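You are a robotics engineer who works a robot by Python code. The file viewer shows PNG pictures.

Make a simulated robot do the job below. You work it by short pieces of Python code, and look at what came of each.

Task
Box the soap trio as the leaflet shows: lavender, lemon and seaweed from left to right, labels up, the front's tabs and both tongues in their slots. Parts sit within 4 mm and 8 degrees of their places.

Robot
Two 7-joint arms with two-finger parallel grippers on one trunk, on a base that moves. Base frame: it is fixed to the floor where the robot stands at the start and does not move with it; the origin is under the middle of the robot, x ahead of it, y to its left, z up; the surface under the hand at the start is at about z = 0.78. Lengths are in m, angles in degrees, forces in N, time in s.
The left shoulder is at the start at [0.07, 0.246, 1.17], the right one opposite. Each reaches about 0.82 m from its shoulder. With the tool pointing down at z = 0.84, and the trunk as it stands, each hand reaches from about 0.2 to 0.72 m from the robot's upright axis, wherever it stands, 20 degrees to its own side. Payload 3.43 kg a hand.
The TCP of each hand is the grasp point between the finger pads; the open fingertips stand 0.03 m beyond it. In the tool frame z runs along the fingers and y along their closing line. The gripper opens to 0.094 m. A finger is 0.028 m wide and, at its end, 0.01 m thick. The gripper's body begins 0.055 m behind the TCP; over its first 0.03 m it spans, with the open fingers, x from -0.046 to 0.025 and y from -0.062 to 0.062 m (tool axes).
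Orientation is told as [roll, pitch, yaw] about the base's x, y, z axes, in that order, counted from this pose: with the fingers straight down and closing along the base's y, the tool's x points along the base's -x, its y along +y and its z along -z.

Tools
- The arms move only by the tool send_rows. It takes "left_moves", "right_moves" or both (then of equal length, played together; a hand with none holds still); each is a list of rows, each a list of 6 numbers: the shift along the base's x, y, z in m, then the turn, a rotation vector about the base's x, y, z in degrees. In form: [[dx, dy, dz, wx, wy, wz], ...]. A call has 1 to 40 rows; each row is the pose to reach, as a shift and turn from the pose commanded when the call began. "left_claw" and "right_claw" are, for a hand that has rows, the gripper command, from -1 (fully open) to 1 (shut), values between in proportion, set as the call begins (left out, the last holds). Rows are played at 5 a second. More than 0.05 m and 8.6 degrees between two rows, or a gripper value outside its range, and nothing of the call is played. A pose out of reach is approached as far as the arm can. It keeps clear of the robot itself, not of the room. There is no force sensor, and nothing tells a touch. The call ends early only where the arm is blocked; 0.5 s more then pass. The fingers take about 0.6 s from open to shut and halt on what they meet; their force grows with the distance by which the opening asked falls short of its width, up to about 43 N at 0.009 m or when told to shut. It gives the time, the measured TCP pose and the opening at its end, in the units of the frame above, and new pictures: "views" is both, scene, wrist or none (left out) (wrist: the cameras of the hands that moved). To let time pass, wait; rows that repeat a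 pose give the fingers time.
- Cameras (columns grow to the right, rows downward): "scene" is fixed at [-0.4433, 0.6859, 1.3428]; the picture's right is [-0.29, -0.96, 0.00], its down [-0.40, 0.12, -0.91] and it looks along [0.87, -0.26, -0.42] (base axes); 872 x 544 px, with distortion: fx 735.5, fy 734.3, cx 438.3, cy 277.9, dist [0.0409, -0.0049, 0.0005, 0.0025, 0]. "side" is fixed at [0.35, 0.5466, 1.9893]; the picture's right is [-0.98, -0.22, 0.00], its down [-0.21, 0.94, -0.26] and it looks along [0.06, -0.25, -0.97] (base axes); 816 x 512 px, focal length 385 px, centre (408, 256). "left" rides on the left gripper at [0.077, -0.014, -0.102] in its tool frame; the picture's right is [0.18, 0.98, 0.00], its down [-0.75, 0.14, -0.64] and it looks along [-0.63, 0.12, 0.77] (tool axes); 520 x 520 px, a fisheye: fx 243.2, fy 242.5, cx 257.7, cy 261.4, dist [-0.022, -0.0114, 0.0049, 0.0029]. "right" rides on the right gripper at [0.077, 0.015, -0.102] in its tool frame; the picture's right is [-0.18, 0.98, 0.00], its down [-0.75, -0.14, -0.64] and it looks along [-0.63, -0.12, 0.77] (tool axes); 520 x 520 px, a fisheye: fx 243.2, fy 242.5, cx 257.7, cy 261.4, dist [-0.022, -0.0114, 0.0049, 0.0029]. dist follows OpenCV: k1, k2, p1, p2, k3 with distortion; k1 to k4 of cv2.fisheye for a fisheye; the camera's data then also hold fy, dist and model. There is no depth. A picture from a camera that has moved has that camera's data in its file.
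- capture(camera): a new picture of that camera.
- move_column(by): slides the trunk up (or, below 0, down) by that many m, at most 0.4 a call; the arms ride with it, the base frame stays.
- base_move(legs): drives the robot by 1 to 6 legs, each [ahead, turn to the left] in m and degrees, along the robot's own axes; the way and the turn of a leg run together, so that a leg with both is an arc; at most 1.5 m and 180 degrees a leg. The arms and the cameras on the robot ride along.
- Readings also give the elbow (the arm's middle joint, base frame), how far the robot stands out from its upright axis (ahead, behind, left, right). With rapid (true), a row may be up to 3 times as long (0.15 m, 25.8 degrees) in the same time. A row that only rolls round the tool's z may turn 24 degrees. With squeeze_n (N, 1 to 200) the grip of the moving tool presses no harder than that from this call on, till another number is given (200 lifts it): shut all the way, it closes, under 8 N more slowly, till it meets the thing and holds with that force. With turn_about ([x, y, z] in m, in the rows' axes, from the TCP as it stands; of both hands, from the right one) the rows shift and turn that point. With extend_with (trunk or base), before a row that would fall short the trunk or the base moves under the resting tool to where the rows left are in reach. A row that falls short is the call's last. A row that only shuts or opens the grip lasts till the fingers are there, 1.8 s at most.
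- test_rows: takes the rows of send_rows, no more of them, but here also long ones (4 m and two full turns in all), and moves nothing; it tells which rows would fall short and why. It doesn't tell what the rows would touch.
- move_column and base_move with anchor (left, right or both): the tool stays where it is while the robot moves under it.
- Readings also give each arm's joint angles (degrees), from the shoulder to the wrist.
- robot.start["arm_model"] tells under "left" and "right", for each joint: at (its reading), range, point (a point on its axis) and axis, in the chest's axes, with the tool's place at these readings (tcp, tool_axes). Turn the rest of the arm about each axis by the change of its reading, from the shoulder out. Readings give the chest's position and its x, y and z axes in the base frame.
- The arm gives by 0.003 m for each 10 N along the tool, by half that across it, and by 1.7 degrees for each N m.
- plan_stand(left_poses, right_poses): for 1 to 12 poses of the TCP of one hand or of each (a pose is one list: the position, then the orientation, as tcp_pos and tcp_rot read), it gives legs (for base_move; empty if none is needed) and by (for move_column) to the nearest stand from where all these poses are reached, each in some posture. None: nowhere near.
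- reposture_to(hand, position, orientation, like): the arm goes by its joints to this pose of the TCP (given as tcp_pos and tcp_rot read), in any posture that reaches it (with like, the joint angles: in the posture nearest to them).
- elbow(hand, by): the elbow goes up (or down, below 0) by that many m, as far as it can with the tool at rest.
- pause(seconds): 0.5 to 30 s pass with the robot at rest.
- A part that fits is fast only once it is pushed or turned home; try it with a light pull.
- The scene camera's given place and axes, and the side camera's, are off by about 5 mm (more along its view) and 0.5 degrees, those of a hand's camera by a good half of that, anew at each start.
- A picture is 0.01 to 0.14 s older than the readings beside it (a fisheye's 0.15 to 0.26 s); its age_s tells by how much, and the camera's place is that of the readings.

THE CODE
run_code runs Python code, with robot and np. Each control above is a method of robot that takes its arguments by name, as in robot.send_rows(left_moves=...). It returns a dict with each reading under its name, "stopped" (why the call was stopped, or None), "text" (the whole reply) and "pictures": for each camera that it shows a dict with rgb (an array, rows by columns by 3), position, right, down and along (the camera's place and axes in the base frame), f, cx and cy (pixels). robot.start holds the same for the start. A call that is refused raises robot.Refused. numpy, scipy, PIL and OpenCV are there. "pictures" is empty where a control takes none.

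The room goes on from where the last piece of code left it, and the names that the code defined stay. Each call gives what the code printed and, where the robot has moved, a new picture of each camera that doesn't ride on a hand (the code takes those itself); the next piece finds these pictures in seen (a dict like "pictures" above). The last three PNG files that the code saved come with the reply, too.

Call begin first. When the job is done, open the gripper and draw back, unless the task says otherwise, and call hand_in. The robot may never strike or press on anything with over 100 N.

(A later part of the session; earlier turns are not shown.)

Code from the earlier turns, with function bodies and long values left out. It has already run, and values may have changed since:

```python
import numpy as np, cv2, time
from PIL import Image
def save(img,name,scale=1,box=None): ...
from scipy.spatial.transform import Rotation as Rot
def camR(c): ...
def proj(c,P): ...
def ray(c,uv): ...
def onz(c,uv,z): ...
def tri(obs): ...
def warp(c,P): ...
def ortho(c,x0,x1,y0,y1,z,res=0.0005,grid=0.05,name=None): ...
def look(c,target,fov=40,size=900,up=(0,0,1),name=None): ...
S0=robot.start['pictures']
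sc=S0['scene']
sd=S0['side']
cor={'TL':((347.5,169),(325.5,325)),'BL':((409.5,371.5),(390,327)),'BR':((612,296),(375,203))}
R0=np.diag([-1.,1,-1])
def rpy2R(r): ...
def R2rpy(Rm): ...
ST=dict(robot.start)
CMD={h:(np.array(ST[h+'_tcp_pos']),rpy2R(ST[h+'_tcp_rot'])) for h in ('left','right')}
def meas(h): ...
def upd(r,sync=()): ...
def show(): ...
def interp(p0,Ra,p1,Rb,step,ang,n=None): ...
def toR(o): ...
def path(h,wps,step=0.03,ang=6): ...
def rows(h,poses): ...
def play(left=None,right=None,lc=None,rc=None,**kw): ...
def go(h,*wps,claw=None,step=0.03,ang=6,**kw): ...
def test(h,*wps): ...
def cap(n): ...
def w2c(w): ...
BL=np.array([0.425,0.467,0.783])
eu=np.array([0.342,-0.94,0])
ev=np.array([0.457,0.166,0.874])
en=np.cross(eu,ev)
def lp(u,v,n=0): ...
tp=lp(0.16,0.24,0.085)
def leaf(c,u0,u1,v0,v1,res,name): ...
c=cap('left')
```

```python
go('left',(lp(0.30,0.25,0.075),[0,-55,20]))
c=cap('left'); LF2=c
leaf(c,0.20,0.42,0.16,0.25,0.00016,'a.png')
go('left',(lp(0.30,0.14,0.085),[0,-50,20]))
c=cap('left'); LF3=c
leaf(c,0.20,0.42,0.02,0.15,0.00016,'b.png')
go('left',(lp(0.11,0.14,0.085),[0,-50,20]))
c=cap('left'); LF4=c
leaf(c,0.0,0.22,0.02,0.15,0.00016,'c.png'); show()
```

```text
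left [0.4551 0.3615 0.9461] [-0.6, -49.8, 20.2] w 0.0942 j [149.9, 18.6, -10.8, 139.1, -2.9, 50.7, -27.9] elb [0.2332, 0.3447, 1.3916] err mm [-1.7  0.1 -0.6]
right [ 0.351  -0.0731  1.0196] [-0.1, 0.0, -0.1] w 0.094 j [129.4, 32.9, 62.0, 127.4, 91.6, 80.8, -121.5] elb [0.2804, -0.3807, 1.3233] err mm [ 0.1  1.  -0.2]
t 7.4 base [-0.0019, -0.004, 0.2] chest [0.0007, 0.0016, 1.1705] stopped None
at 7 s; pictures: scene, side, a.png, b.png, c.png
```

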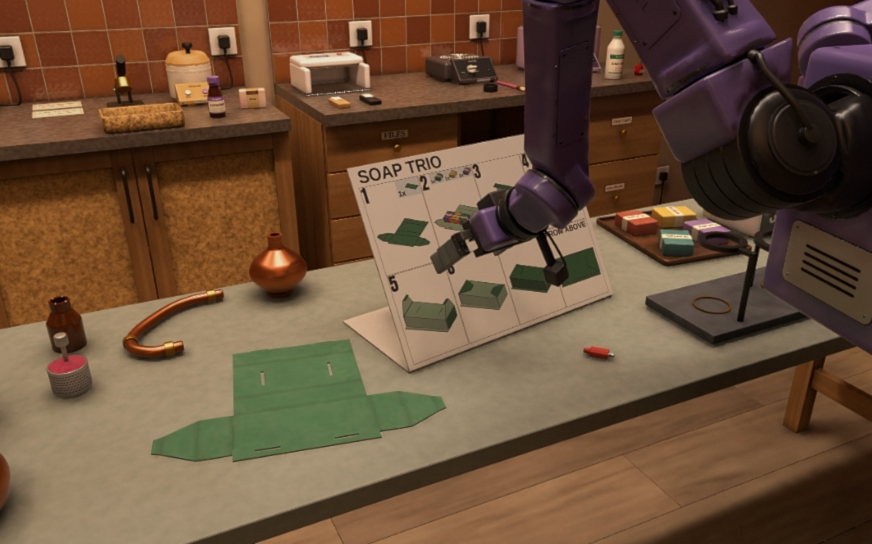

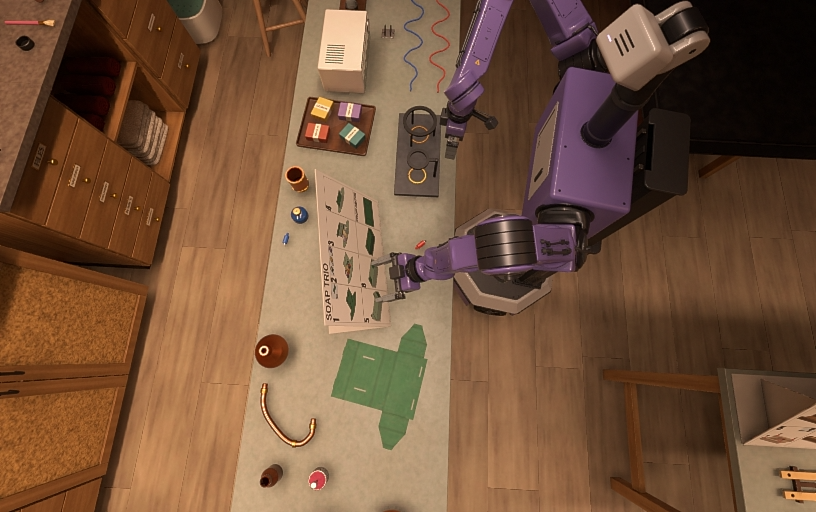

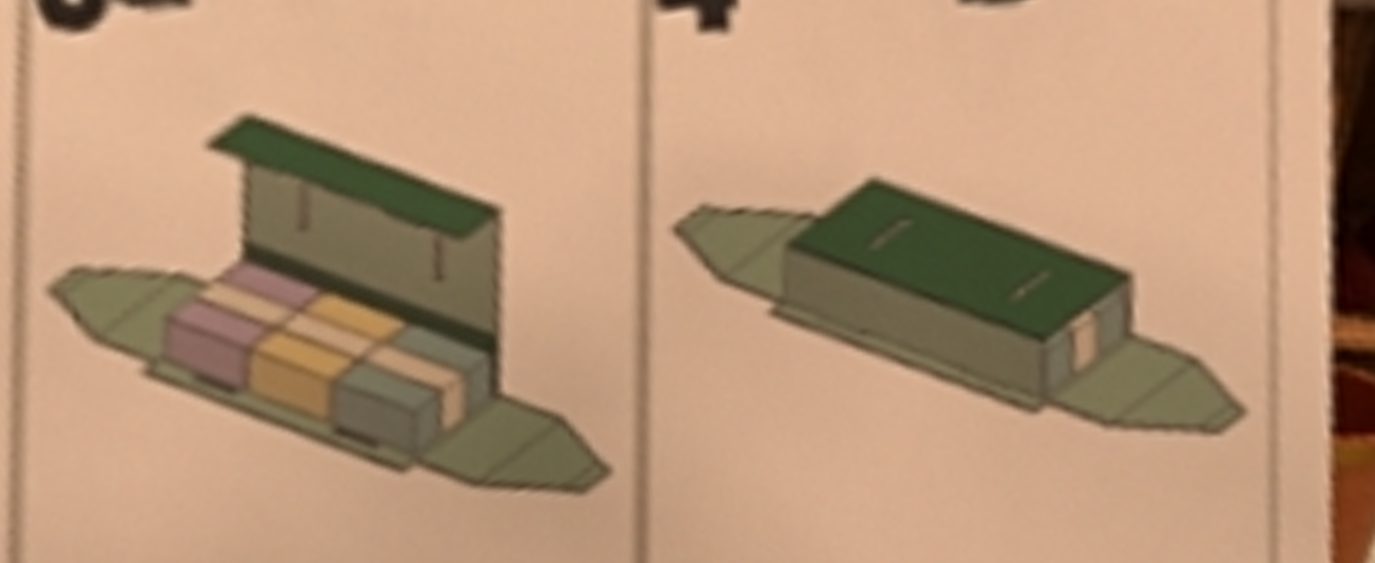

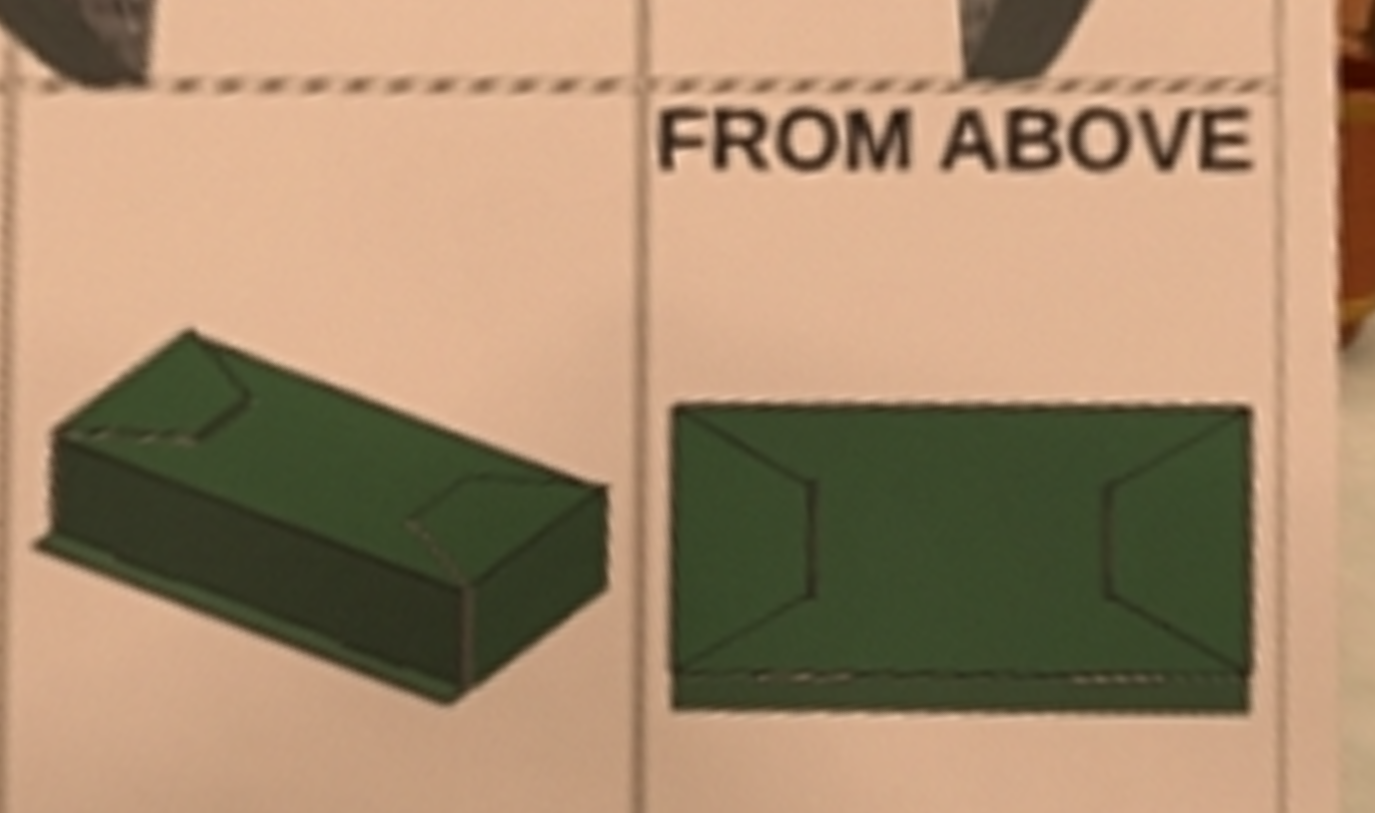

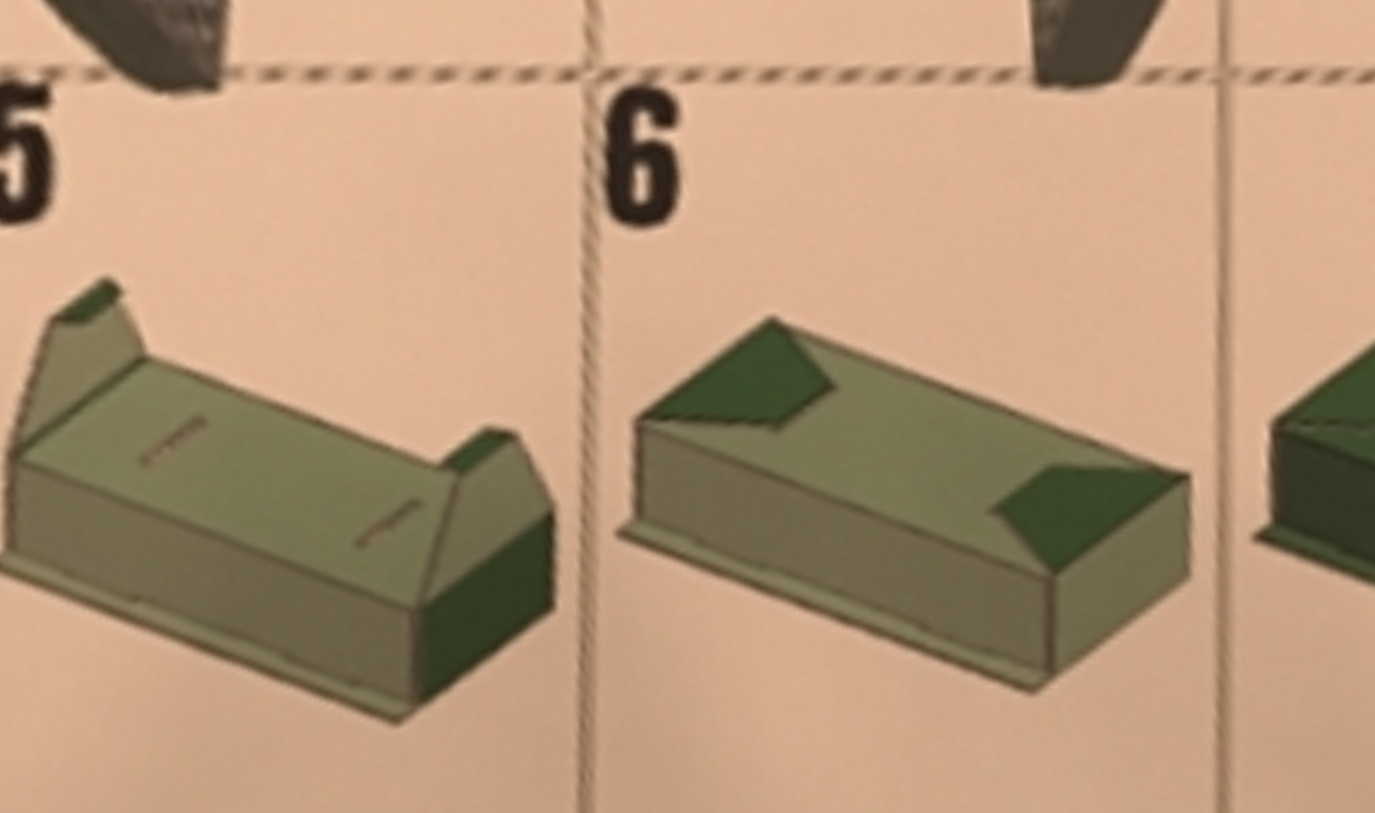

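```python
print(test('left',([0.40,0.38,1.0],[0,-25,15]),([0.40,0.62,1.0],[0,-15,0]),([0.42,0.62,0.90],[0,-15,0])))
go('left',([0.40,0.38,1.0],[0,-25,15]),([0.40,0.62,1.0],[0,-15,0]))
B1=cap('left')
go('left',([0.42,0.62,0.90],[0,-15,0])); show()
B2=cap('left')
ortho(B1,0.27,0.58,0.41,0.84,0.782,res=0.00035,name='a.png')
ortho(B2,0.27,0.58,0.41,0.84,0.782,res=0.00035,name='b.png')
save(B2['rgb'],'c.png',2)
```

```text
every row is in reach
left [0.419  0.6192 0.8998] [0.0, -14.9, 0.0] w 0.0942 j [143.9, 40.8, -36.0, 89.2, 23.5, -35.2, -55.3] elb [0.2129, 0.4495, 1.3231] err mm [-1.  -0.8 -0.2]
right [ 0.3512 -0.0722  1.0202] [-0.1, 0.0, -0.1] w 0.094 j [129.3, 32.9, 61.9, 127.4, 91.5, 80.7, -121.4] elb [0.2804, -0.3826, 1.3236] err mm [0.3 1.9 0.4]
t 12.0 base [-0.0019, -0.004, 0.2] chest [-0.0001, 0.0002, 1.1704] stopped None
at 12 s; pictures: scene, side, a.png, b.png, c.png
```

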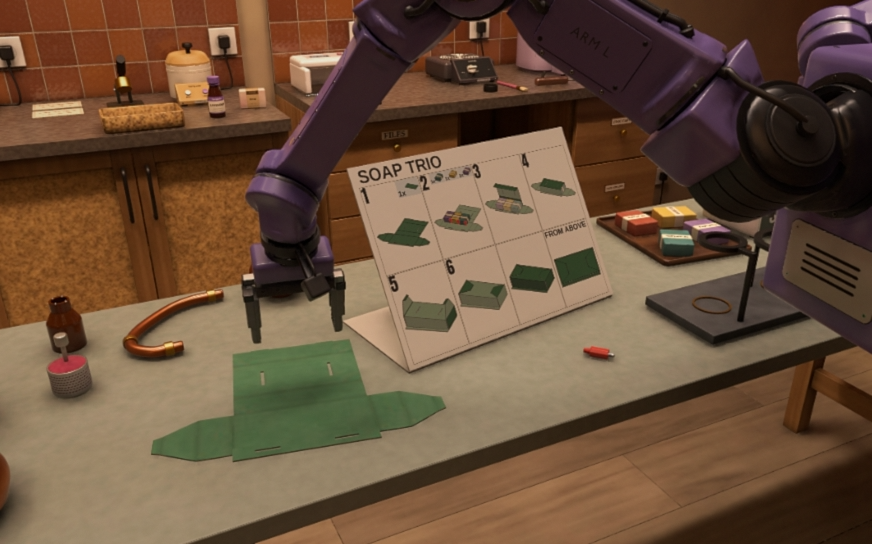

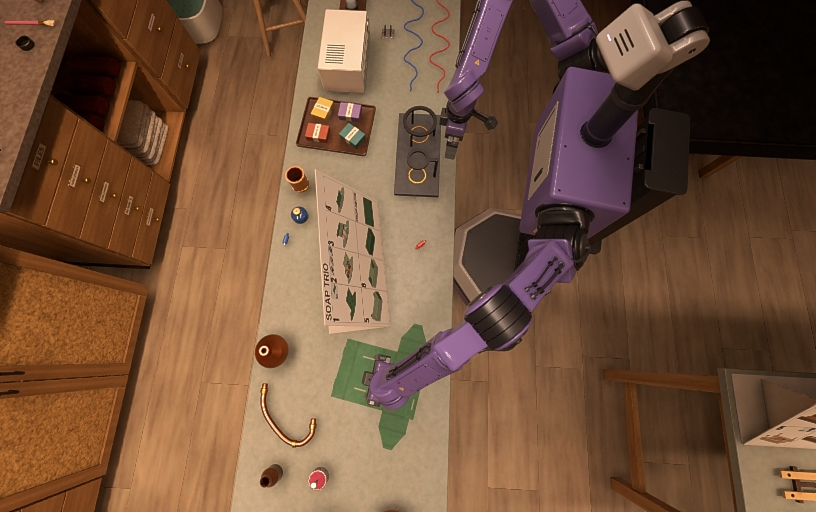

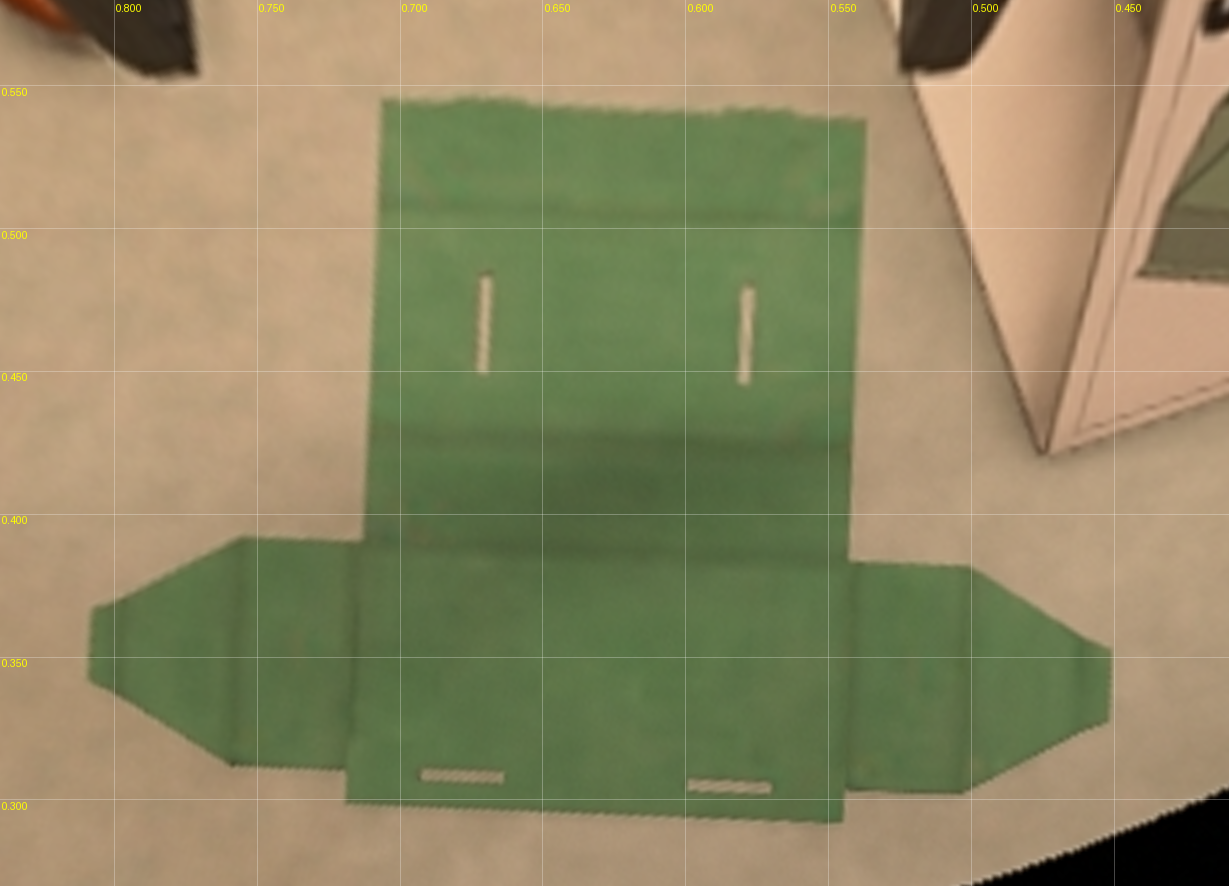

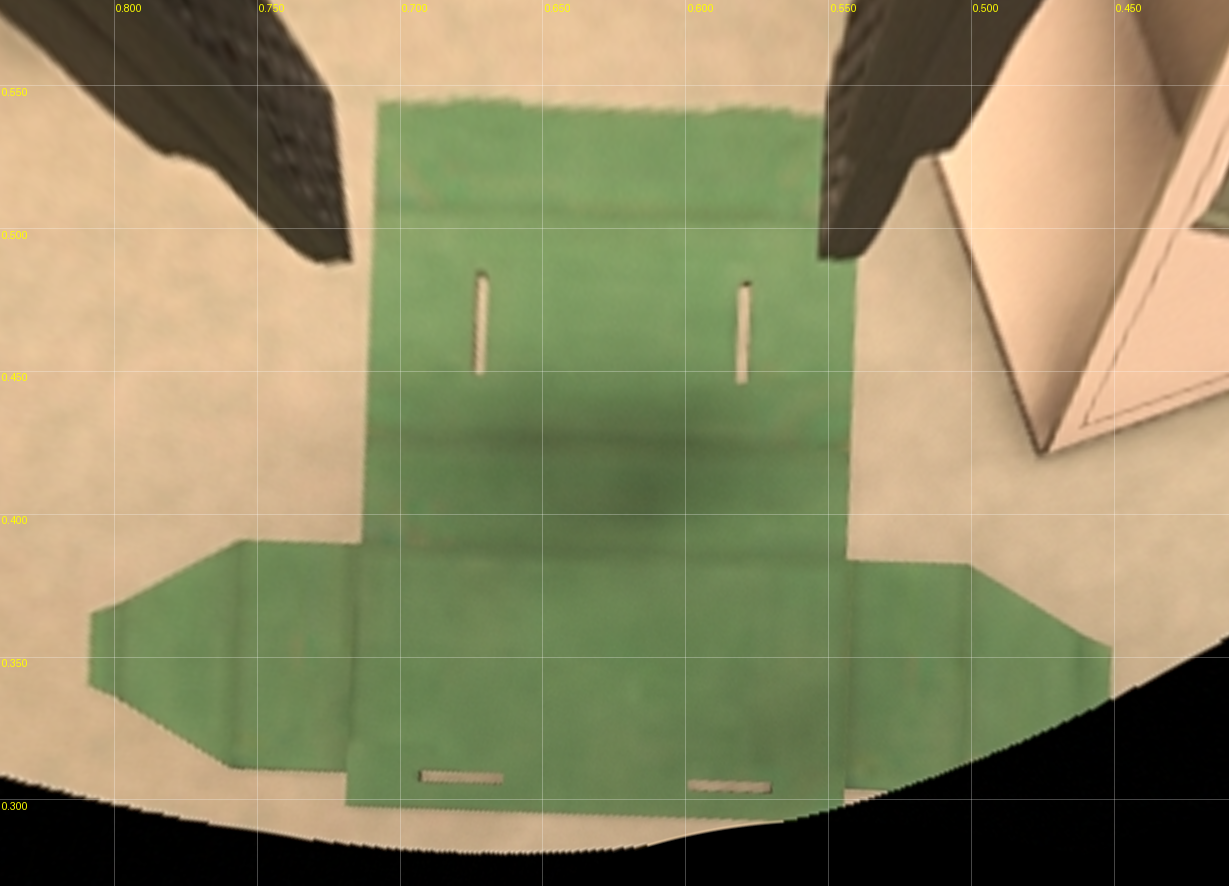

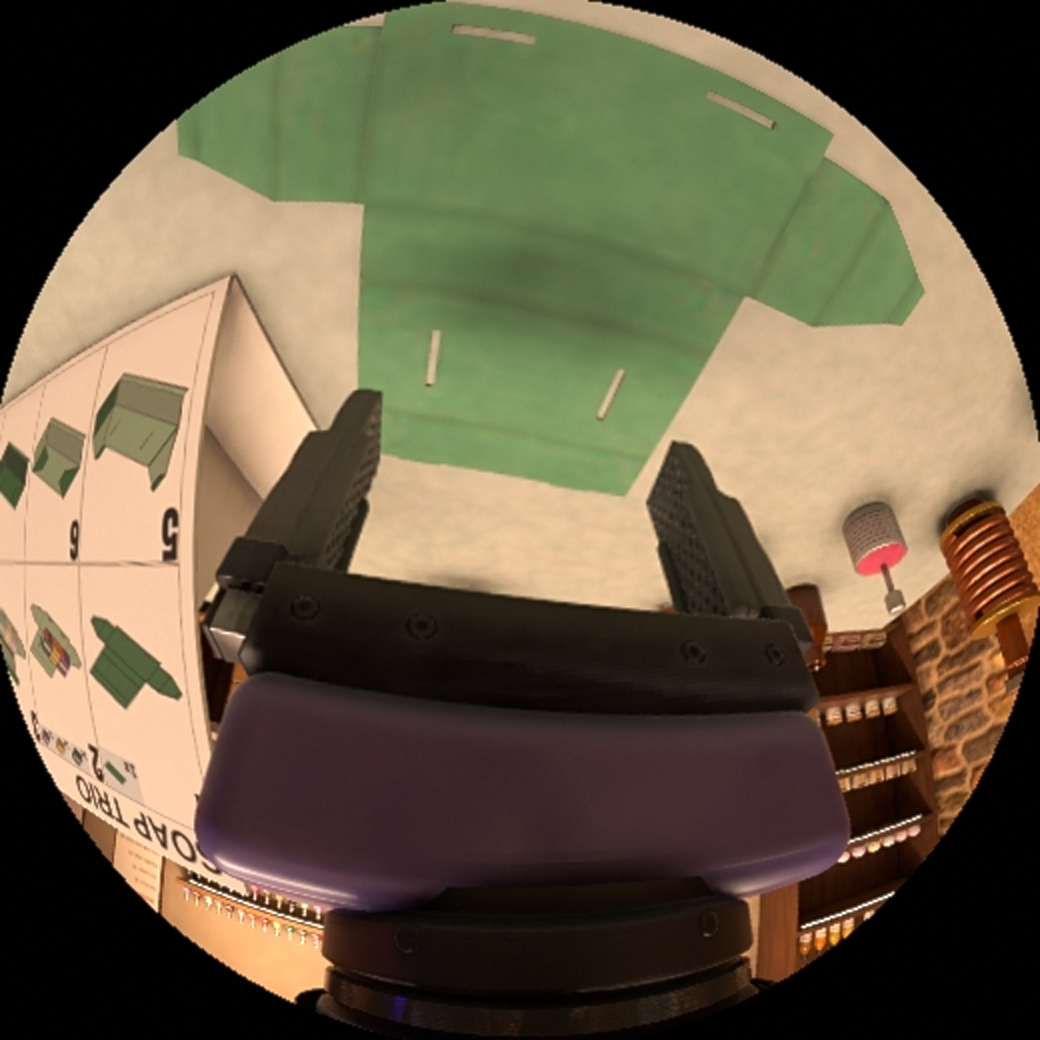

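```python
go('left',([0.33,0.60,1.02],[0,0,0]))
print(test('right',([0.40,-0.10,1.12],[0,-10,0]),([0.70,-0.19,1.10],[0,-35,0])))
go('right',([0.40,-0.10,1.12],[0,-10,0]))
T0=cap('right')
go('right',([0.70,-0.19,1.10],[0,-35,0])); show()
T1=cap('right')
save(T1['rgb'],'a.png',2)
ortho(T1,0.6,0.95,-0.45,0.0,0.815,res=0.0004,name='b.png')
```

```text
every row is in reach
left [0.3292 0.5975 1.0174] [0.1, -0.2, 0.2] w 0.0942 j [157.3, 19.6, -51.9, 102.5, 23.8, -56.8, -44.6] elb [0.1879, 0.362, 1.4085] err mm [-0.8 -2.5 -2.6]
right [ 0.6985 -0.1888  1.0989] [0.1, -35.1, 0.1] w 0.094 j [120.4, 29.5, 57.0, 75.9, 77.7, 64.1, -151.5] elb [0.3065, -0.3649, 1.288] err mm [-1.5  1.2 -1.1]
t 17.9 base [-0.0019, -0.004, 0.2] chest [0.0006, -0.0001, 1.1693] stopped None
at 18 s; pictures: scene, side, a.png, b.png
```

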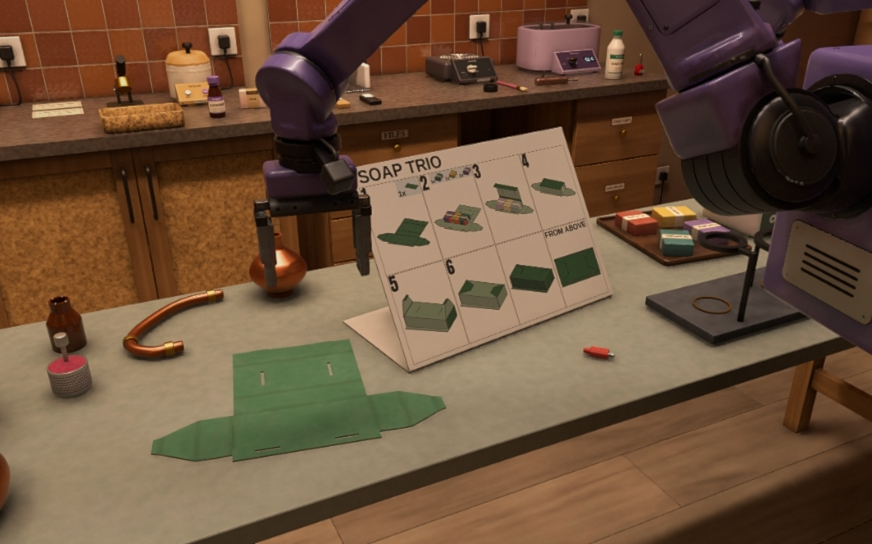

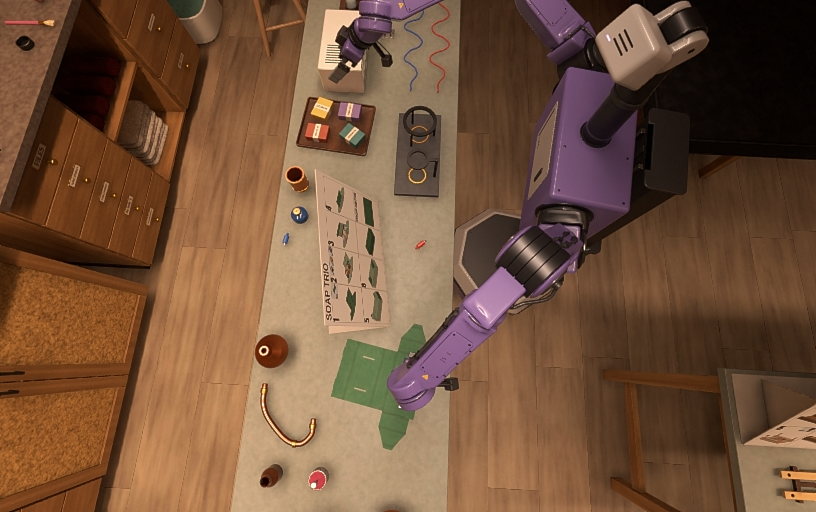

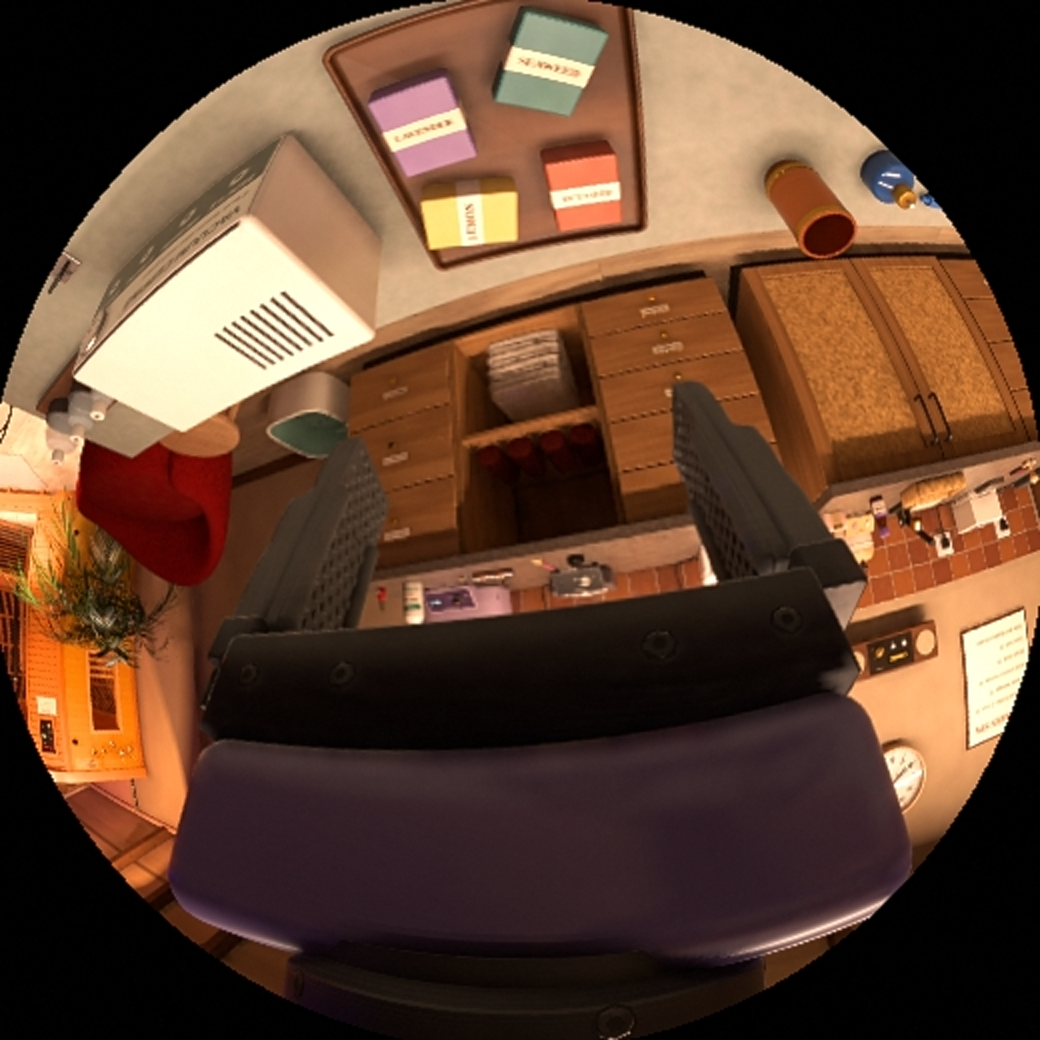

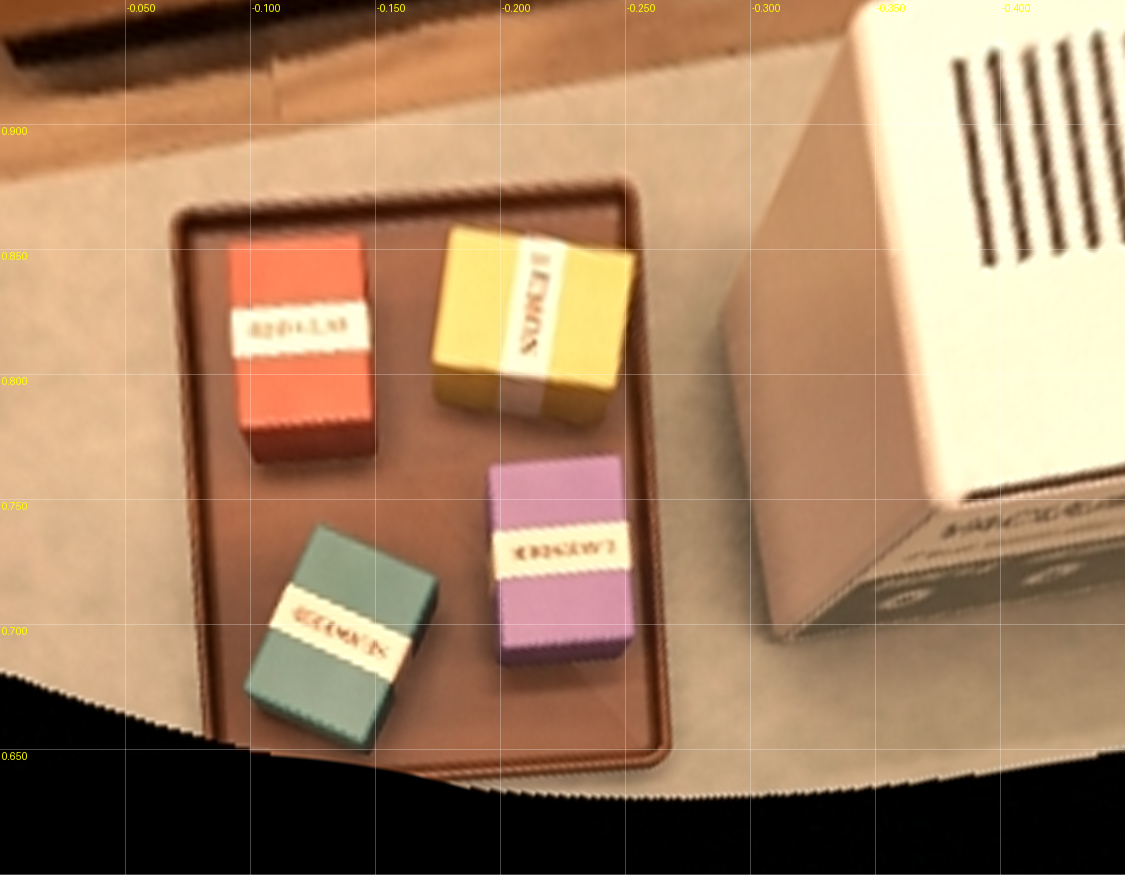

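```python
print(test('right',([0.70,-0.17,0.99],[0,-15,0])))
go('right',([0.70,-0.17,0.99],[0,-15,0]))
T2=cap('right')
ortho(T2,0.63,0.90,-0.35,-0.05,0.815,res=0.0003,name='a.png')
ortho(T1,0.63,0.90,-0.35,-0.05,0.815,res=0.0003,name='b.png')
ortho(S0['left'],0.22,0.62,-0.05,0.5,0.782,res=0.0005,name='c.png')
print(robot.plan_stand(right_poses=[[0.73,-0.224,0.83,0,0,-88],[0.696,-0.136,0.83,0,0,-113]])['text'])
print(robot.plan_stand(right_poses=[[0.73,-0.224,0.83,0,0,-88],[0.696,-0.136,0.83,0,0,-113],[0.827,-0.213,0.83,0,0,-8],[0.827,-0.213,0.95,0,0,-8]])['text'])
show()
```

```text
every row is in reach
legs: [[0.225, 0.0]]
by: 0.0
legs: [[0.3, 0.0]]
by: 0.0
left [0.3287 0.5973 1.0176] [0.1, -0.2, 0.2] w 0.0942 j [157.3, 19.6, -51.9, 102.5, 23.8, -56.8, -44.6] elb [0.1879, 0.362, 1.4085] err mm [-1.3 -2.7 -2.4]
right [ 0.7004 -0.1695  0.9906] [0.0, -14.9, 0.2] w 0.094 j [105.1, 16.4, 57.6, 52.1, 89.8, 77.0, -171.0] elb [0.3462, -0.305, 1.2296] err mm [0.4 0.5 0.6]
t 19.2 base [-0.0019, -0.004, 0.2] chest [0.0002, -0.0004, 1.1693] stopped None
at 19 s; pictures: scene, side, a.png, b.png, c.png
```

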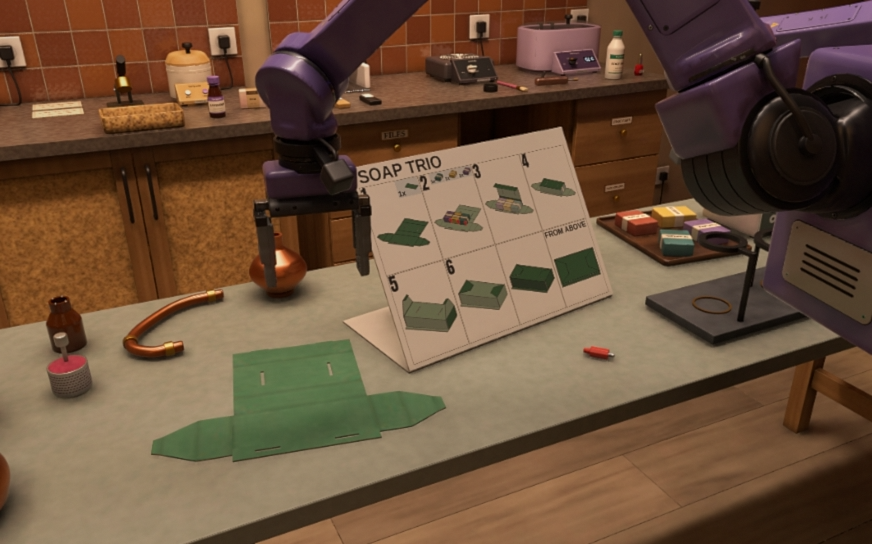

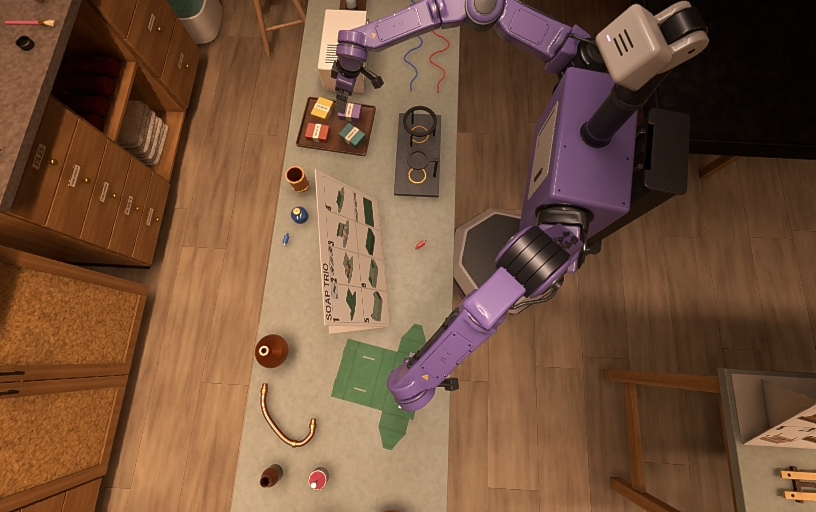

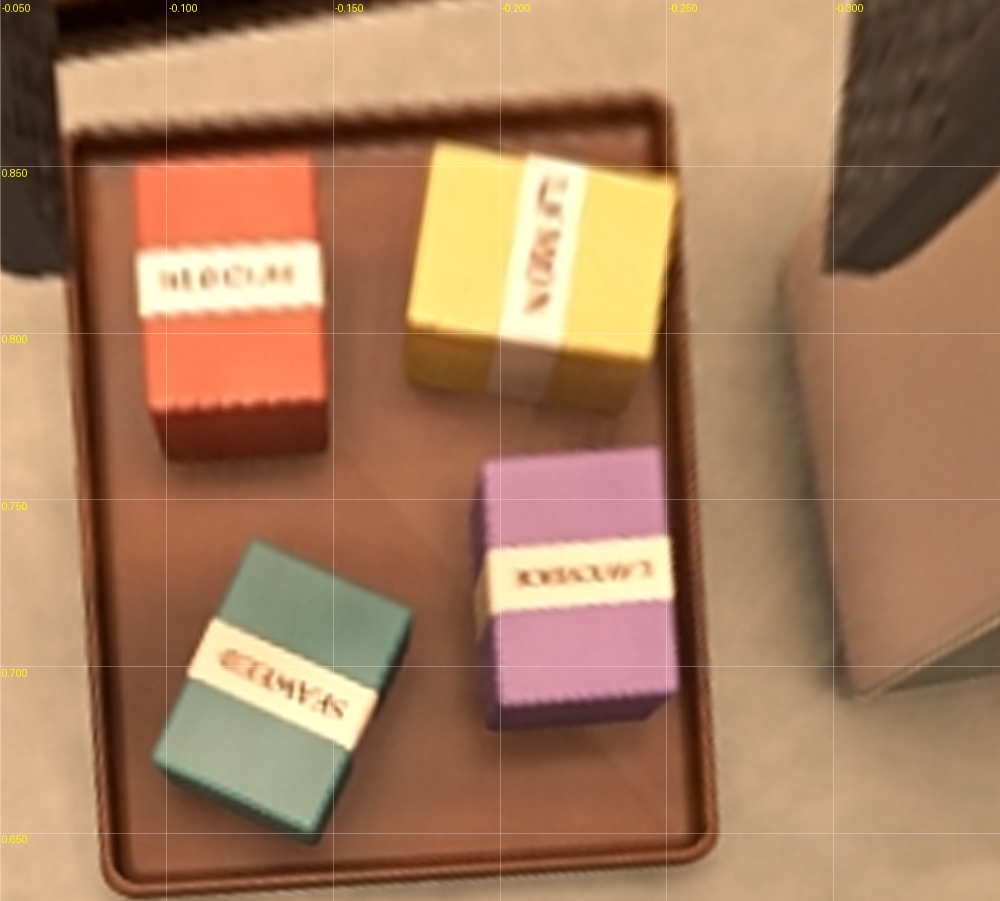

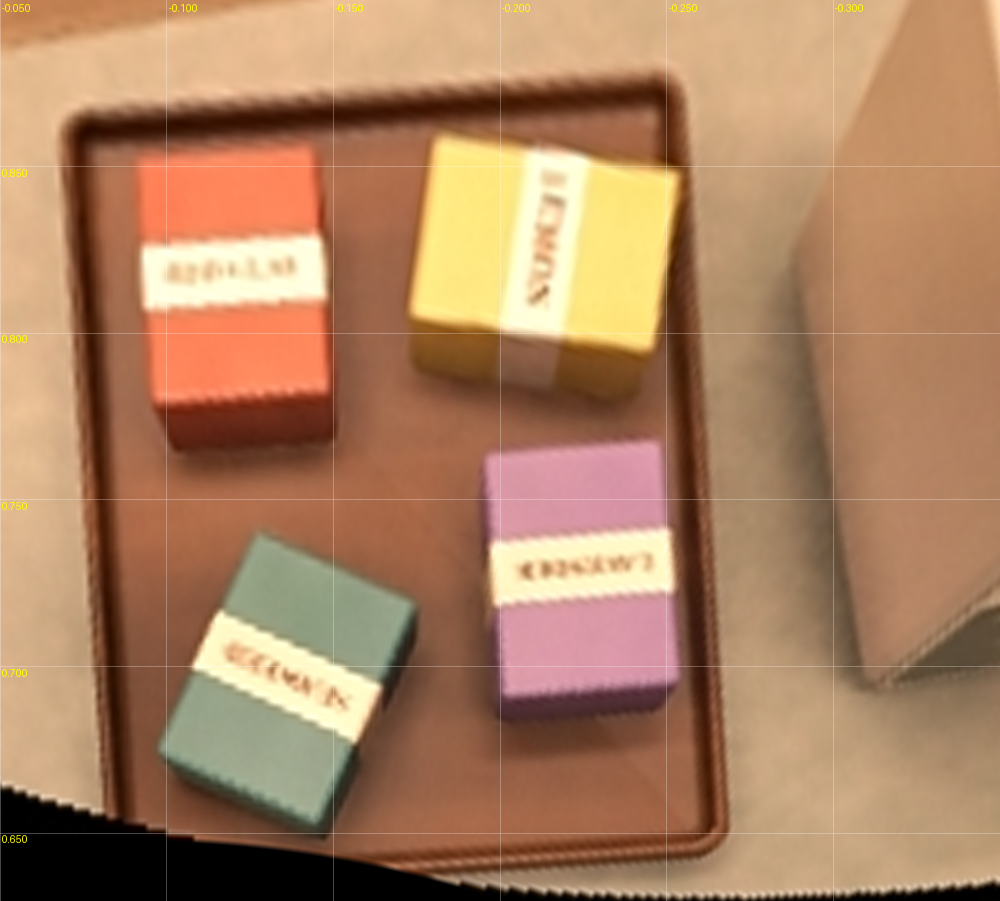

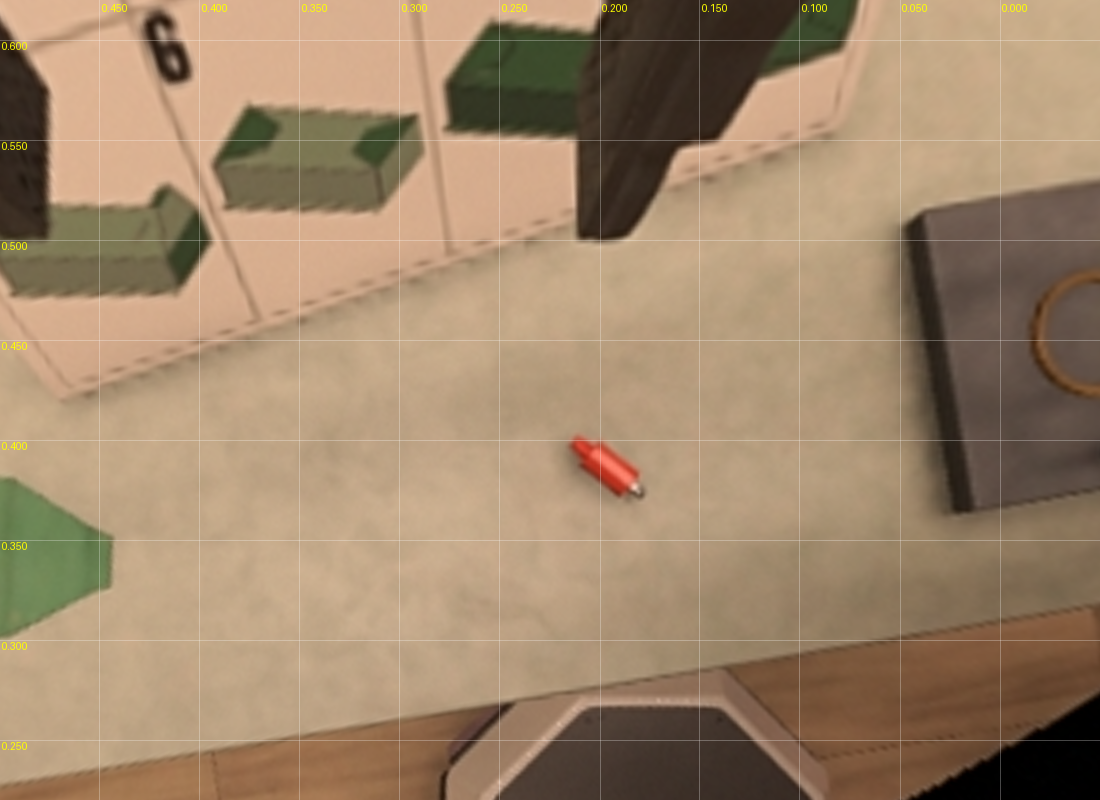

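```python
from scipy.optimize import least_squares
AM=robot.start['arm_model']
def fk_chest(h,q):
    m=AM[h]; Rm=np.eye(3); t=np.zeros(3); pts=[]
    for i in range(7):
        p=np.array(m['point'][i]); a=np.array(m['axis'][i]); a=a/np.linalg.norm(a)
        pts.append(Rm@p+t)
        Ri=Rot.from_rotvec(a*np.radians(q[i]-m['at'][i])).as_matrix()
        t=t+Rm@(p-Ri@p); Rm=Rm@Ri
    return Rm@np.array(m['tcp'])+t, Rm@np.array(m['tool_axes']).T, np.array(pts)
def chestT(stand=None):
    if stand is None: return np.array(ST['chest position']),np.array(ST['chest axes']).T
    x,y,hd,z=stand; return np.array([x,y,z]),Rot.from_euler('z',hd,degrees=True).as_matrix()
def fk(h,q,stand=None):
    c,C=chestT(stand); p,Rm,pts=fk_chest(h,q); return c+C@p,C@Rm,c+pts@C.T
def ik(h,p,Rm,q0,stand=None,wreg=1e-4,marg=3):
    rg=np.array(AM[h]['range']); lo=rg[:,0]+marg; hi=rg[:,1]-marg; q0=np.clip(q0,lo+.01,hi-.01); Rm=toR(Rm)
    def f(q):
        a,A,_=fk(h,q,stand); return np.r_[a-p,0.2*Rot.from_matrix(A@Rm.T).as_rotvec(),wreg*0.1*(q-q0)]
    s=least_squares(f,q0,bounds=(lo,hi),x_scale=30,max_nfev=60)
    return s.x,np.linalg.norm(s.fun[:6])
def iks(h,p,Rm,stand=None,n=12,seed=0):
    rg=np.array(AM[h]['range']); rs=np.random.RandomState(seed); out=[]
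    for i in range(n):
        q,e=ik(h,np.array(p),Rm,rs.uniform(rg[:,0],rg[:,1]),stand)
        if e<0.002: out.append((round(float(np.min(np.minimum(q-rg[:,0],rg[:,1]-q)))),np.round(q).astype(int).tolist(),np.round(fk(h,q,stand)[2][3],2).tolist()))
    return sorted(out,reverse=True)
for h in ('left','right'):
    p,Rm,pts=fk(h,ST[h+'_joint angles']); print(p,R2rpy(Rm),ST[h+'_tcp_pos'],ST[h+'_tcp_rot'])
print(np.round(fk_chest('right',[0,0,0,0,0,0,0])[2],3),fk_chest('right',[0,0,0,0,0,0,0])[0])
print(tri([(sc,(765,287)),(sd,(524,205))]))
for uv in [(765,287),(776,221),(872,352)]:
    d=ray(sc,uv); p=sc['position']; print([np.round(p+d*(x-p[0])/d[0],3) for x in (0.0,0.1,0.15)])
print(onz(sc,(797,430),0))
t0=time.time()
for st in [(0.12,0,0,1.07),(0.16,0,0,1.07),(0.16,0,0,1.12)]:
    print(st)
    print(iks('right',[0.827,-0.213,0.83],[0,0,-8],st,6)[:3])
    print(iks('right',[0.73,-0.224,0.83],[0,0,-88],st,6)[:3])
print(time.time()-t0)
```

```text
[0.32948289 0.59769785 1.01874088] [ 0.13481795 -0.13705996  0.19691127] [0.3287, 0.5973, 1.0176] [0.1, -0.2, 0.2]
[ 0.70054745 -0.16995013  0.9900051 ] [ -0.01781298 -14.80962756   0.13919733] [0.7004, -0.1695, 0.9906] [0.0, -14.9, 0.2]
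[[ 0.07  -0.177  0.   ]
 [ 0.07  -0.246  0.   ]
 [ 0.07  -0.246 -0.087]
 [ 0.04  -0.246 -0.289]
 [ 0.07  -0.246 -0.396]
 [ 0.07  -0.246 -0.624]
 [ 0.07  -0.246 -0.679]] [ 0.06971743 -0.24634408 -0.81386737]
(array([0.1450458 , 0.10896018, 1.00718422]), [array([27.9, -8.8]), array([-7.2,  8.3])])
[array([0.   , 0.277, 1.085]), array([0.1  , 0.184, 1.027]), array([0.15 , 0.138, 0.998])]
[array([0.   , 0.279, 1.142]), array([0.1  , 0.187, 1.097]), array([0.15 , 0.142, 1.075])]
[array([0.   , 0.148, 1.003]), array([0.1  , 0.026, 0.927]), array([ 0.15 , -0.034,  0.889])]
[ 1.00275631 -0.86781522  0.        ]
(0.12, 0, 0, 1.07)
[]
[(59, [89, 36, 82, 71, 62, 99, -87], [0.44, -0.39, 1.06]), (51, [110, 28, 47, 71, 97, 78, -84], [0.45, -0.36, 1.14]), (29, [108, 29, 51, 71, -41, -81, 143], [0.45, -0.37, 1.13])]
(0.16, 0, 0, 1.07)
[(40, [98, 17, 58, 44, -36, -90, 56], [0.51, -0.31, 1.09]), (11, [108, -12, -19, 45, 46, -78, 25], [0.51, -0.2, 1.13])]
[(60, [91, 43, 81, 84, 62, 98, -80], [0.46, -0.42, 1.07]), (55, [115, 32, 44, 84, 96, 74, -76], [0.47, -0.38, 1.16]), (22, [109, 37, 54, 84, -48, -81, 150], [0.47, -0.4, 1.13])]
(0.16, 0, 0, 1.12)
[(37, [93, 14, 54, 40, -36, -84, 51], [0.52, -0.3, 1.12]), (12, [101, -11, -20, 40, 45, -75, 24], [0.52, -0.2, 1.15]), (3, [63, -16, -144, 40, -78, 117, 140], [0.49, -0.18, 1.01])]
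[(62, [85, 41, 81, 82, 61, 92, -78], [0.47, -0.42, 1.1]), (54, [109, 31, 44, 82, 96, 69, -74], [0.48, -0.38, 1.18]), (24, [104, 35, 53, 82, -52, -75, 148], [0.48, -0.39, 1.16])]
4.962888240814209
at 19 s; pictures: none, as the robot has not moved
```

```python
print(test('left',([0.20,0.62,1.08],[0,0,30])))
print(test('right',([0.62,-0.17,1.10],[0,-10,-20]),([0.52,-0.19,1.12],[0,0,-60])))
play(left=path('left',[([0.20,0.62,1.08],[0,0,30])]),right=path('right',[([0.62,-0.17,1.10],[0,-10,-20]),([0.52,-0.19,1.12],[0,0,-60])]))
show()
r=upd(robot.base_move(legs=[[0.16,0]]),('left','right')); show()
```

```text
every row is in reach
every row is in reach
left [0.2003 0.6212 1.0777] [-0.1, 0.0, 29.9] w 0.0942 j [156.0, 9.6, -77.3, 109.8, 44.2, -68.1, -42.0] elb [0.1876, 0.3241, 1.4259] err mm [ 0.3  1.2 -2.3]
right [ 0.52   -0.1883  1.1203] [0.1, -0.2, -60.1] w 0.094 j [134.1, 36.9, 54.8, 93.0, 92.1, 101.1, -107.9] elb [0.259, -0.4005, 1.3295] err mm [0.  1.7 0.3]
t 22.2 base [-0.0019, -0.004, 0.2] chest [0.0004, -0.0003, 1.1691] stopped None
left [0.3621 0.6205 1.0778] [0.1, -0.1, 29.8] w 0.0942 j [156.0, 9.6, -77.3, 109.8, 44.2, -68.1, -42.0] elb [0.3487, 0.322, 1.4211] err mm [0. 0. 0.]
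right [ 0.6773 -0.1926  1.1191] [0.0, -0.2, -60.0] w 0.094 j [134.1, 36.9, 54.7, 93.0, 92.1, 101.1, -108.0] elb [0.4129, -0.4005, 1.3298] err mm [0. 0. 0.]
t 24.0 base [0.1563, 0.0022, -0.3] chest [0.1587, 0.0005, 1.1695] stopped None
at 24 s; pictures: scene, side
```

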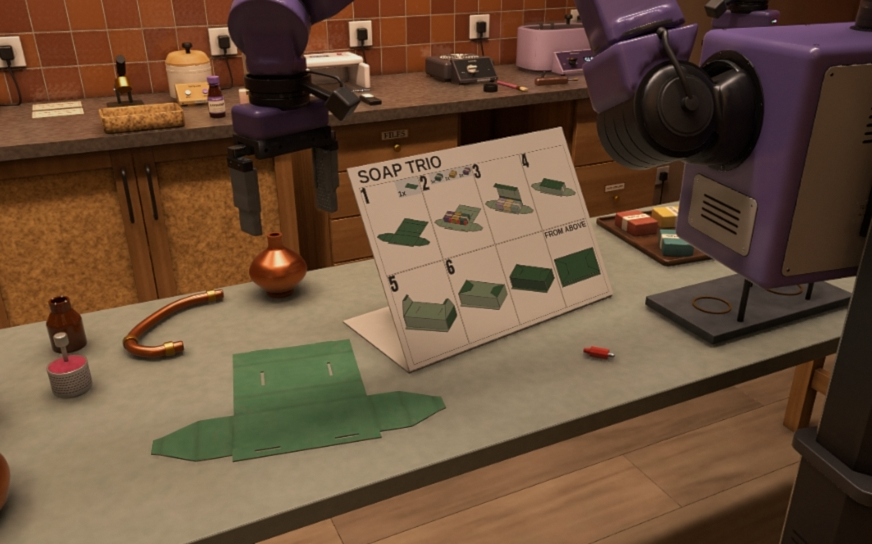

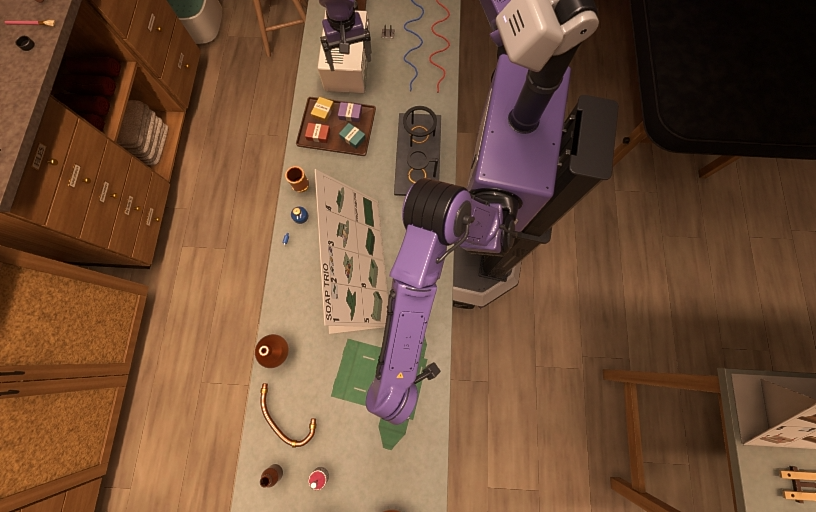

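```python
w=[([0.729,-0.215,1.03],[0,0,-87]),([0.729,-0.224,0.92],[0,0,-87])]
print(test('right',*w,([0.729,-0.224,0.825],None)))
go('right',*w); show()
T3=cap('right')
ortho(T3,0.63,0.90,-0.35,-0.05,0.815,res=0.0003,name='a.png')
save(T3['rgb'],'b.png',2)
```

```text
every row is in reach
left [0.3605 0.6191 1.0784] [0.0, -0.2, 29.8] w 0.0942 j [156.0, 9.6, -77.3, 109.8, 44.2, -68.1, -42.0] elb [0.3487, 0.322, 1.4211] err mm [-1.6 -1.4  0.6]
right [ 0.7278 -0.2229  0.9205] [0.2, 0.0, -87.3] w 0.094 j [109.7, 35.1, 51.5, 83.8, 88.3, 78.2, -76.2] elb [0.4696, -0.394, 1.238] err mm [-1.2  1.1  0.5]
t 26.3 base [0.1562, 0.0022, -0.3] chest [0.1565, -0.0007, 1.1697] stopped None
at 26 s; pictures: scene, side, a.png, b.png
```

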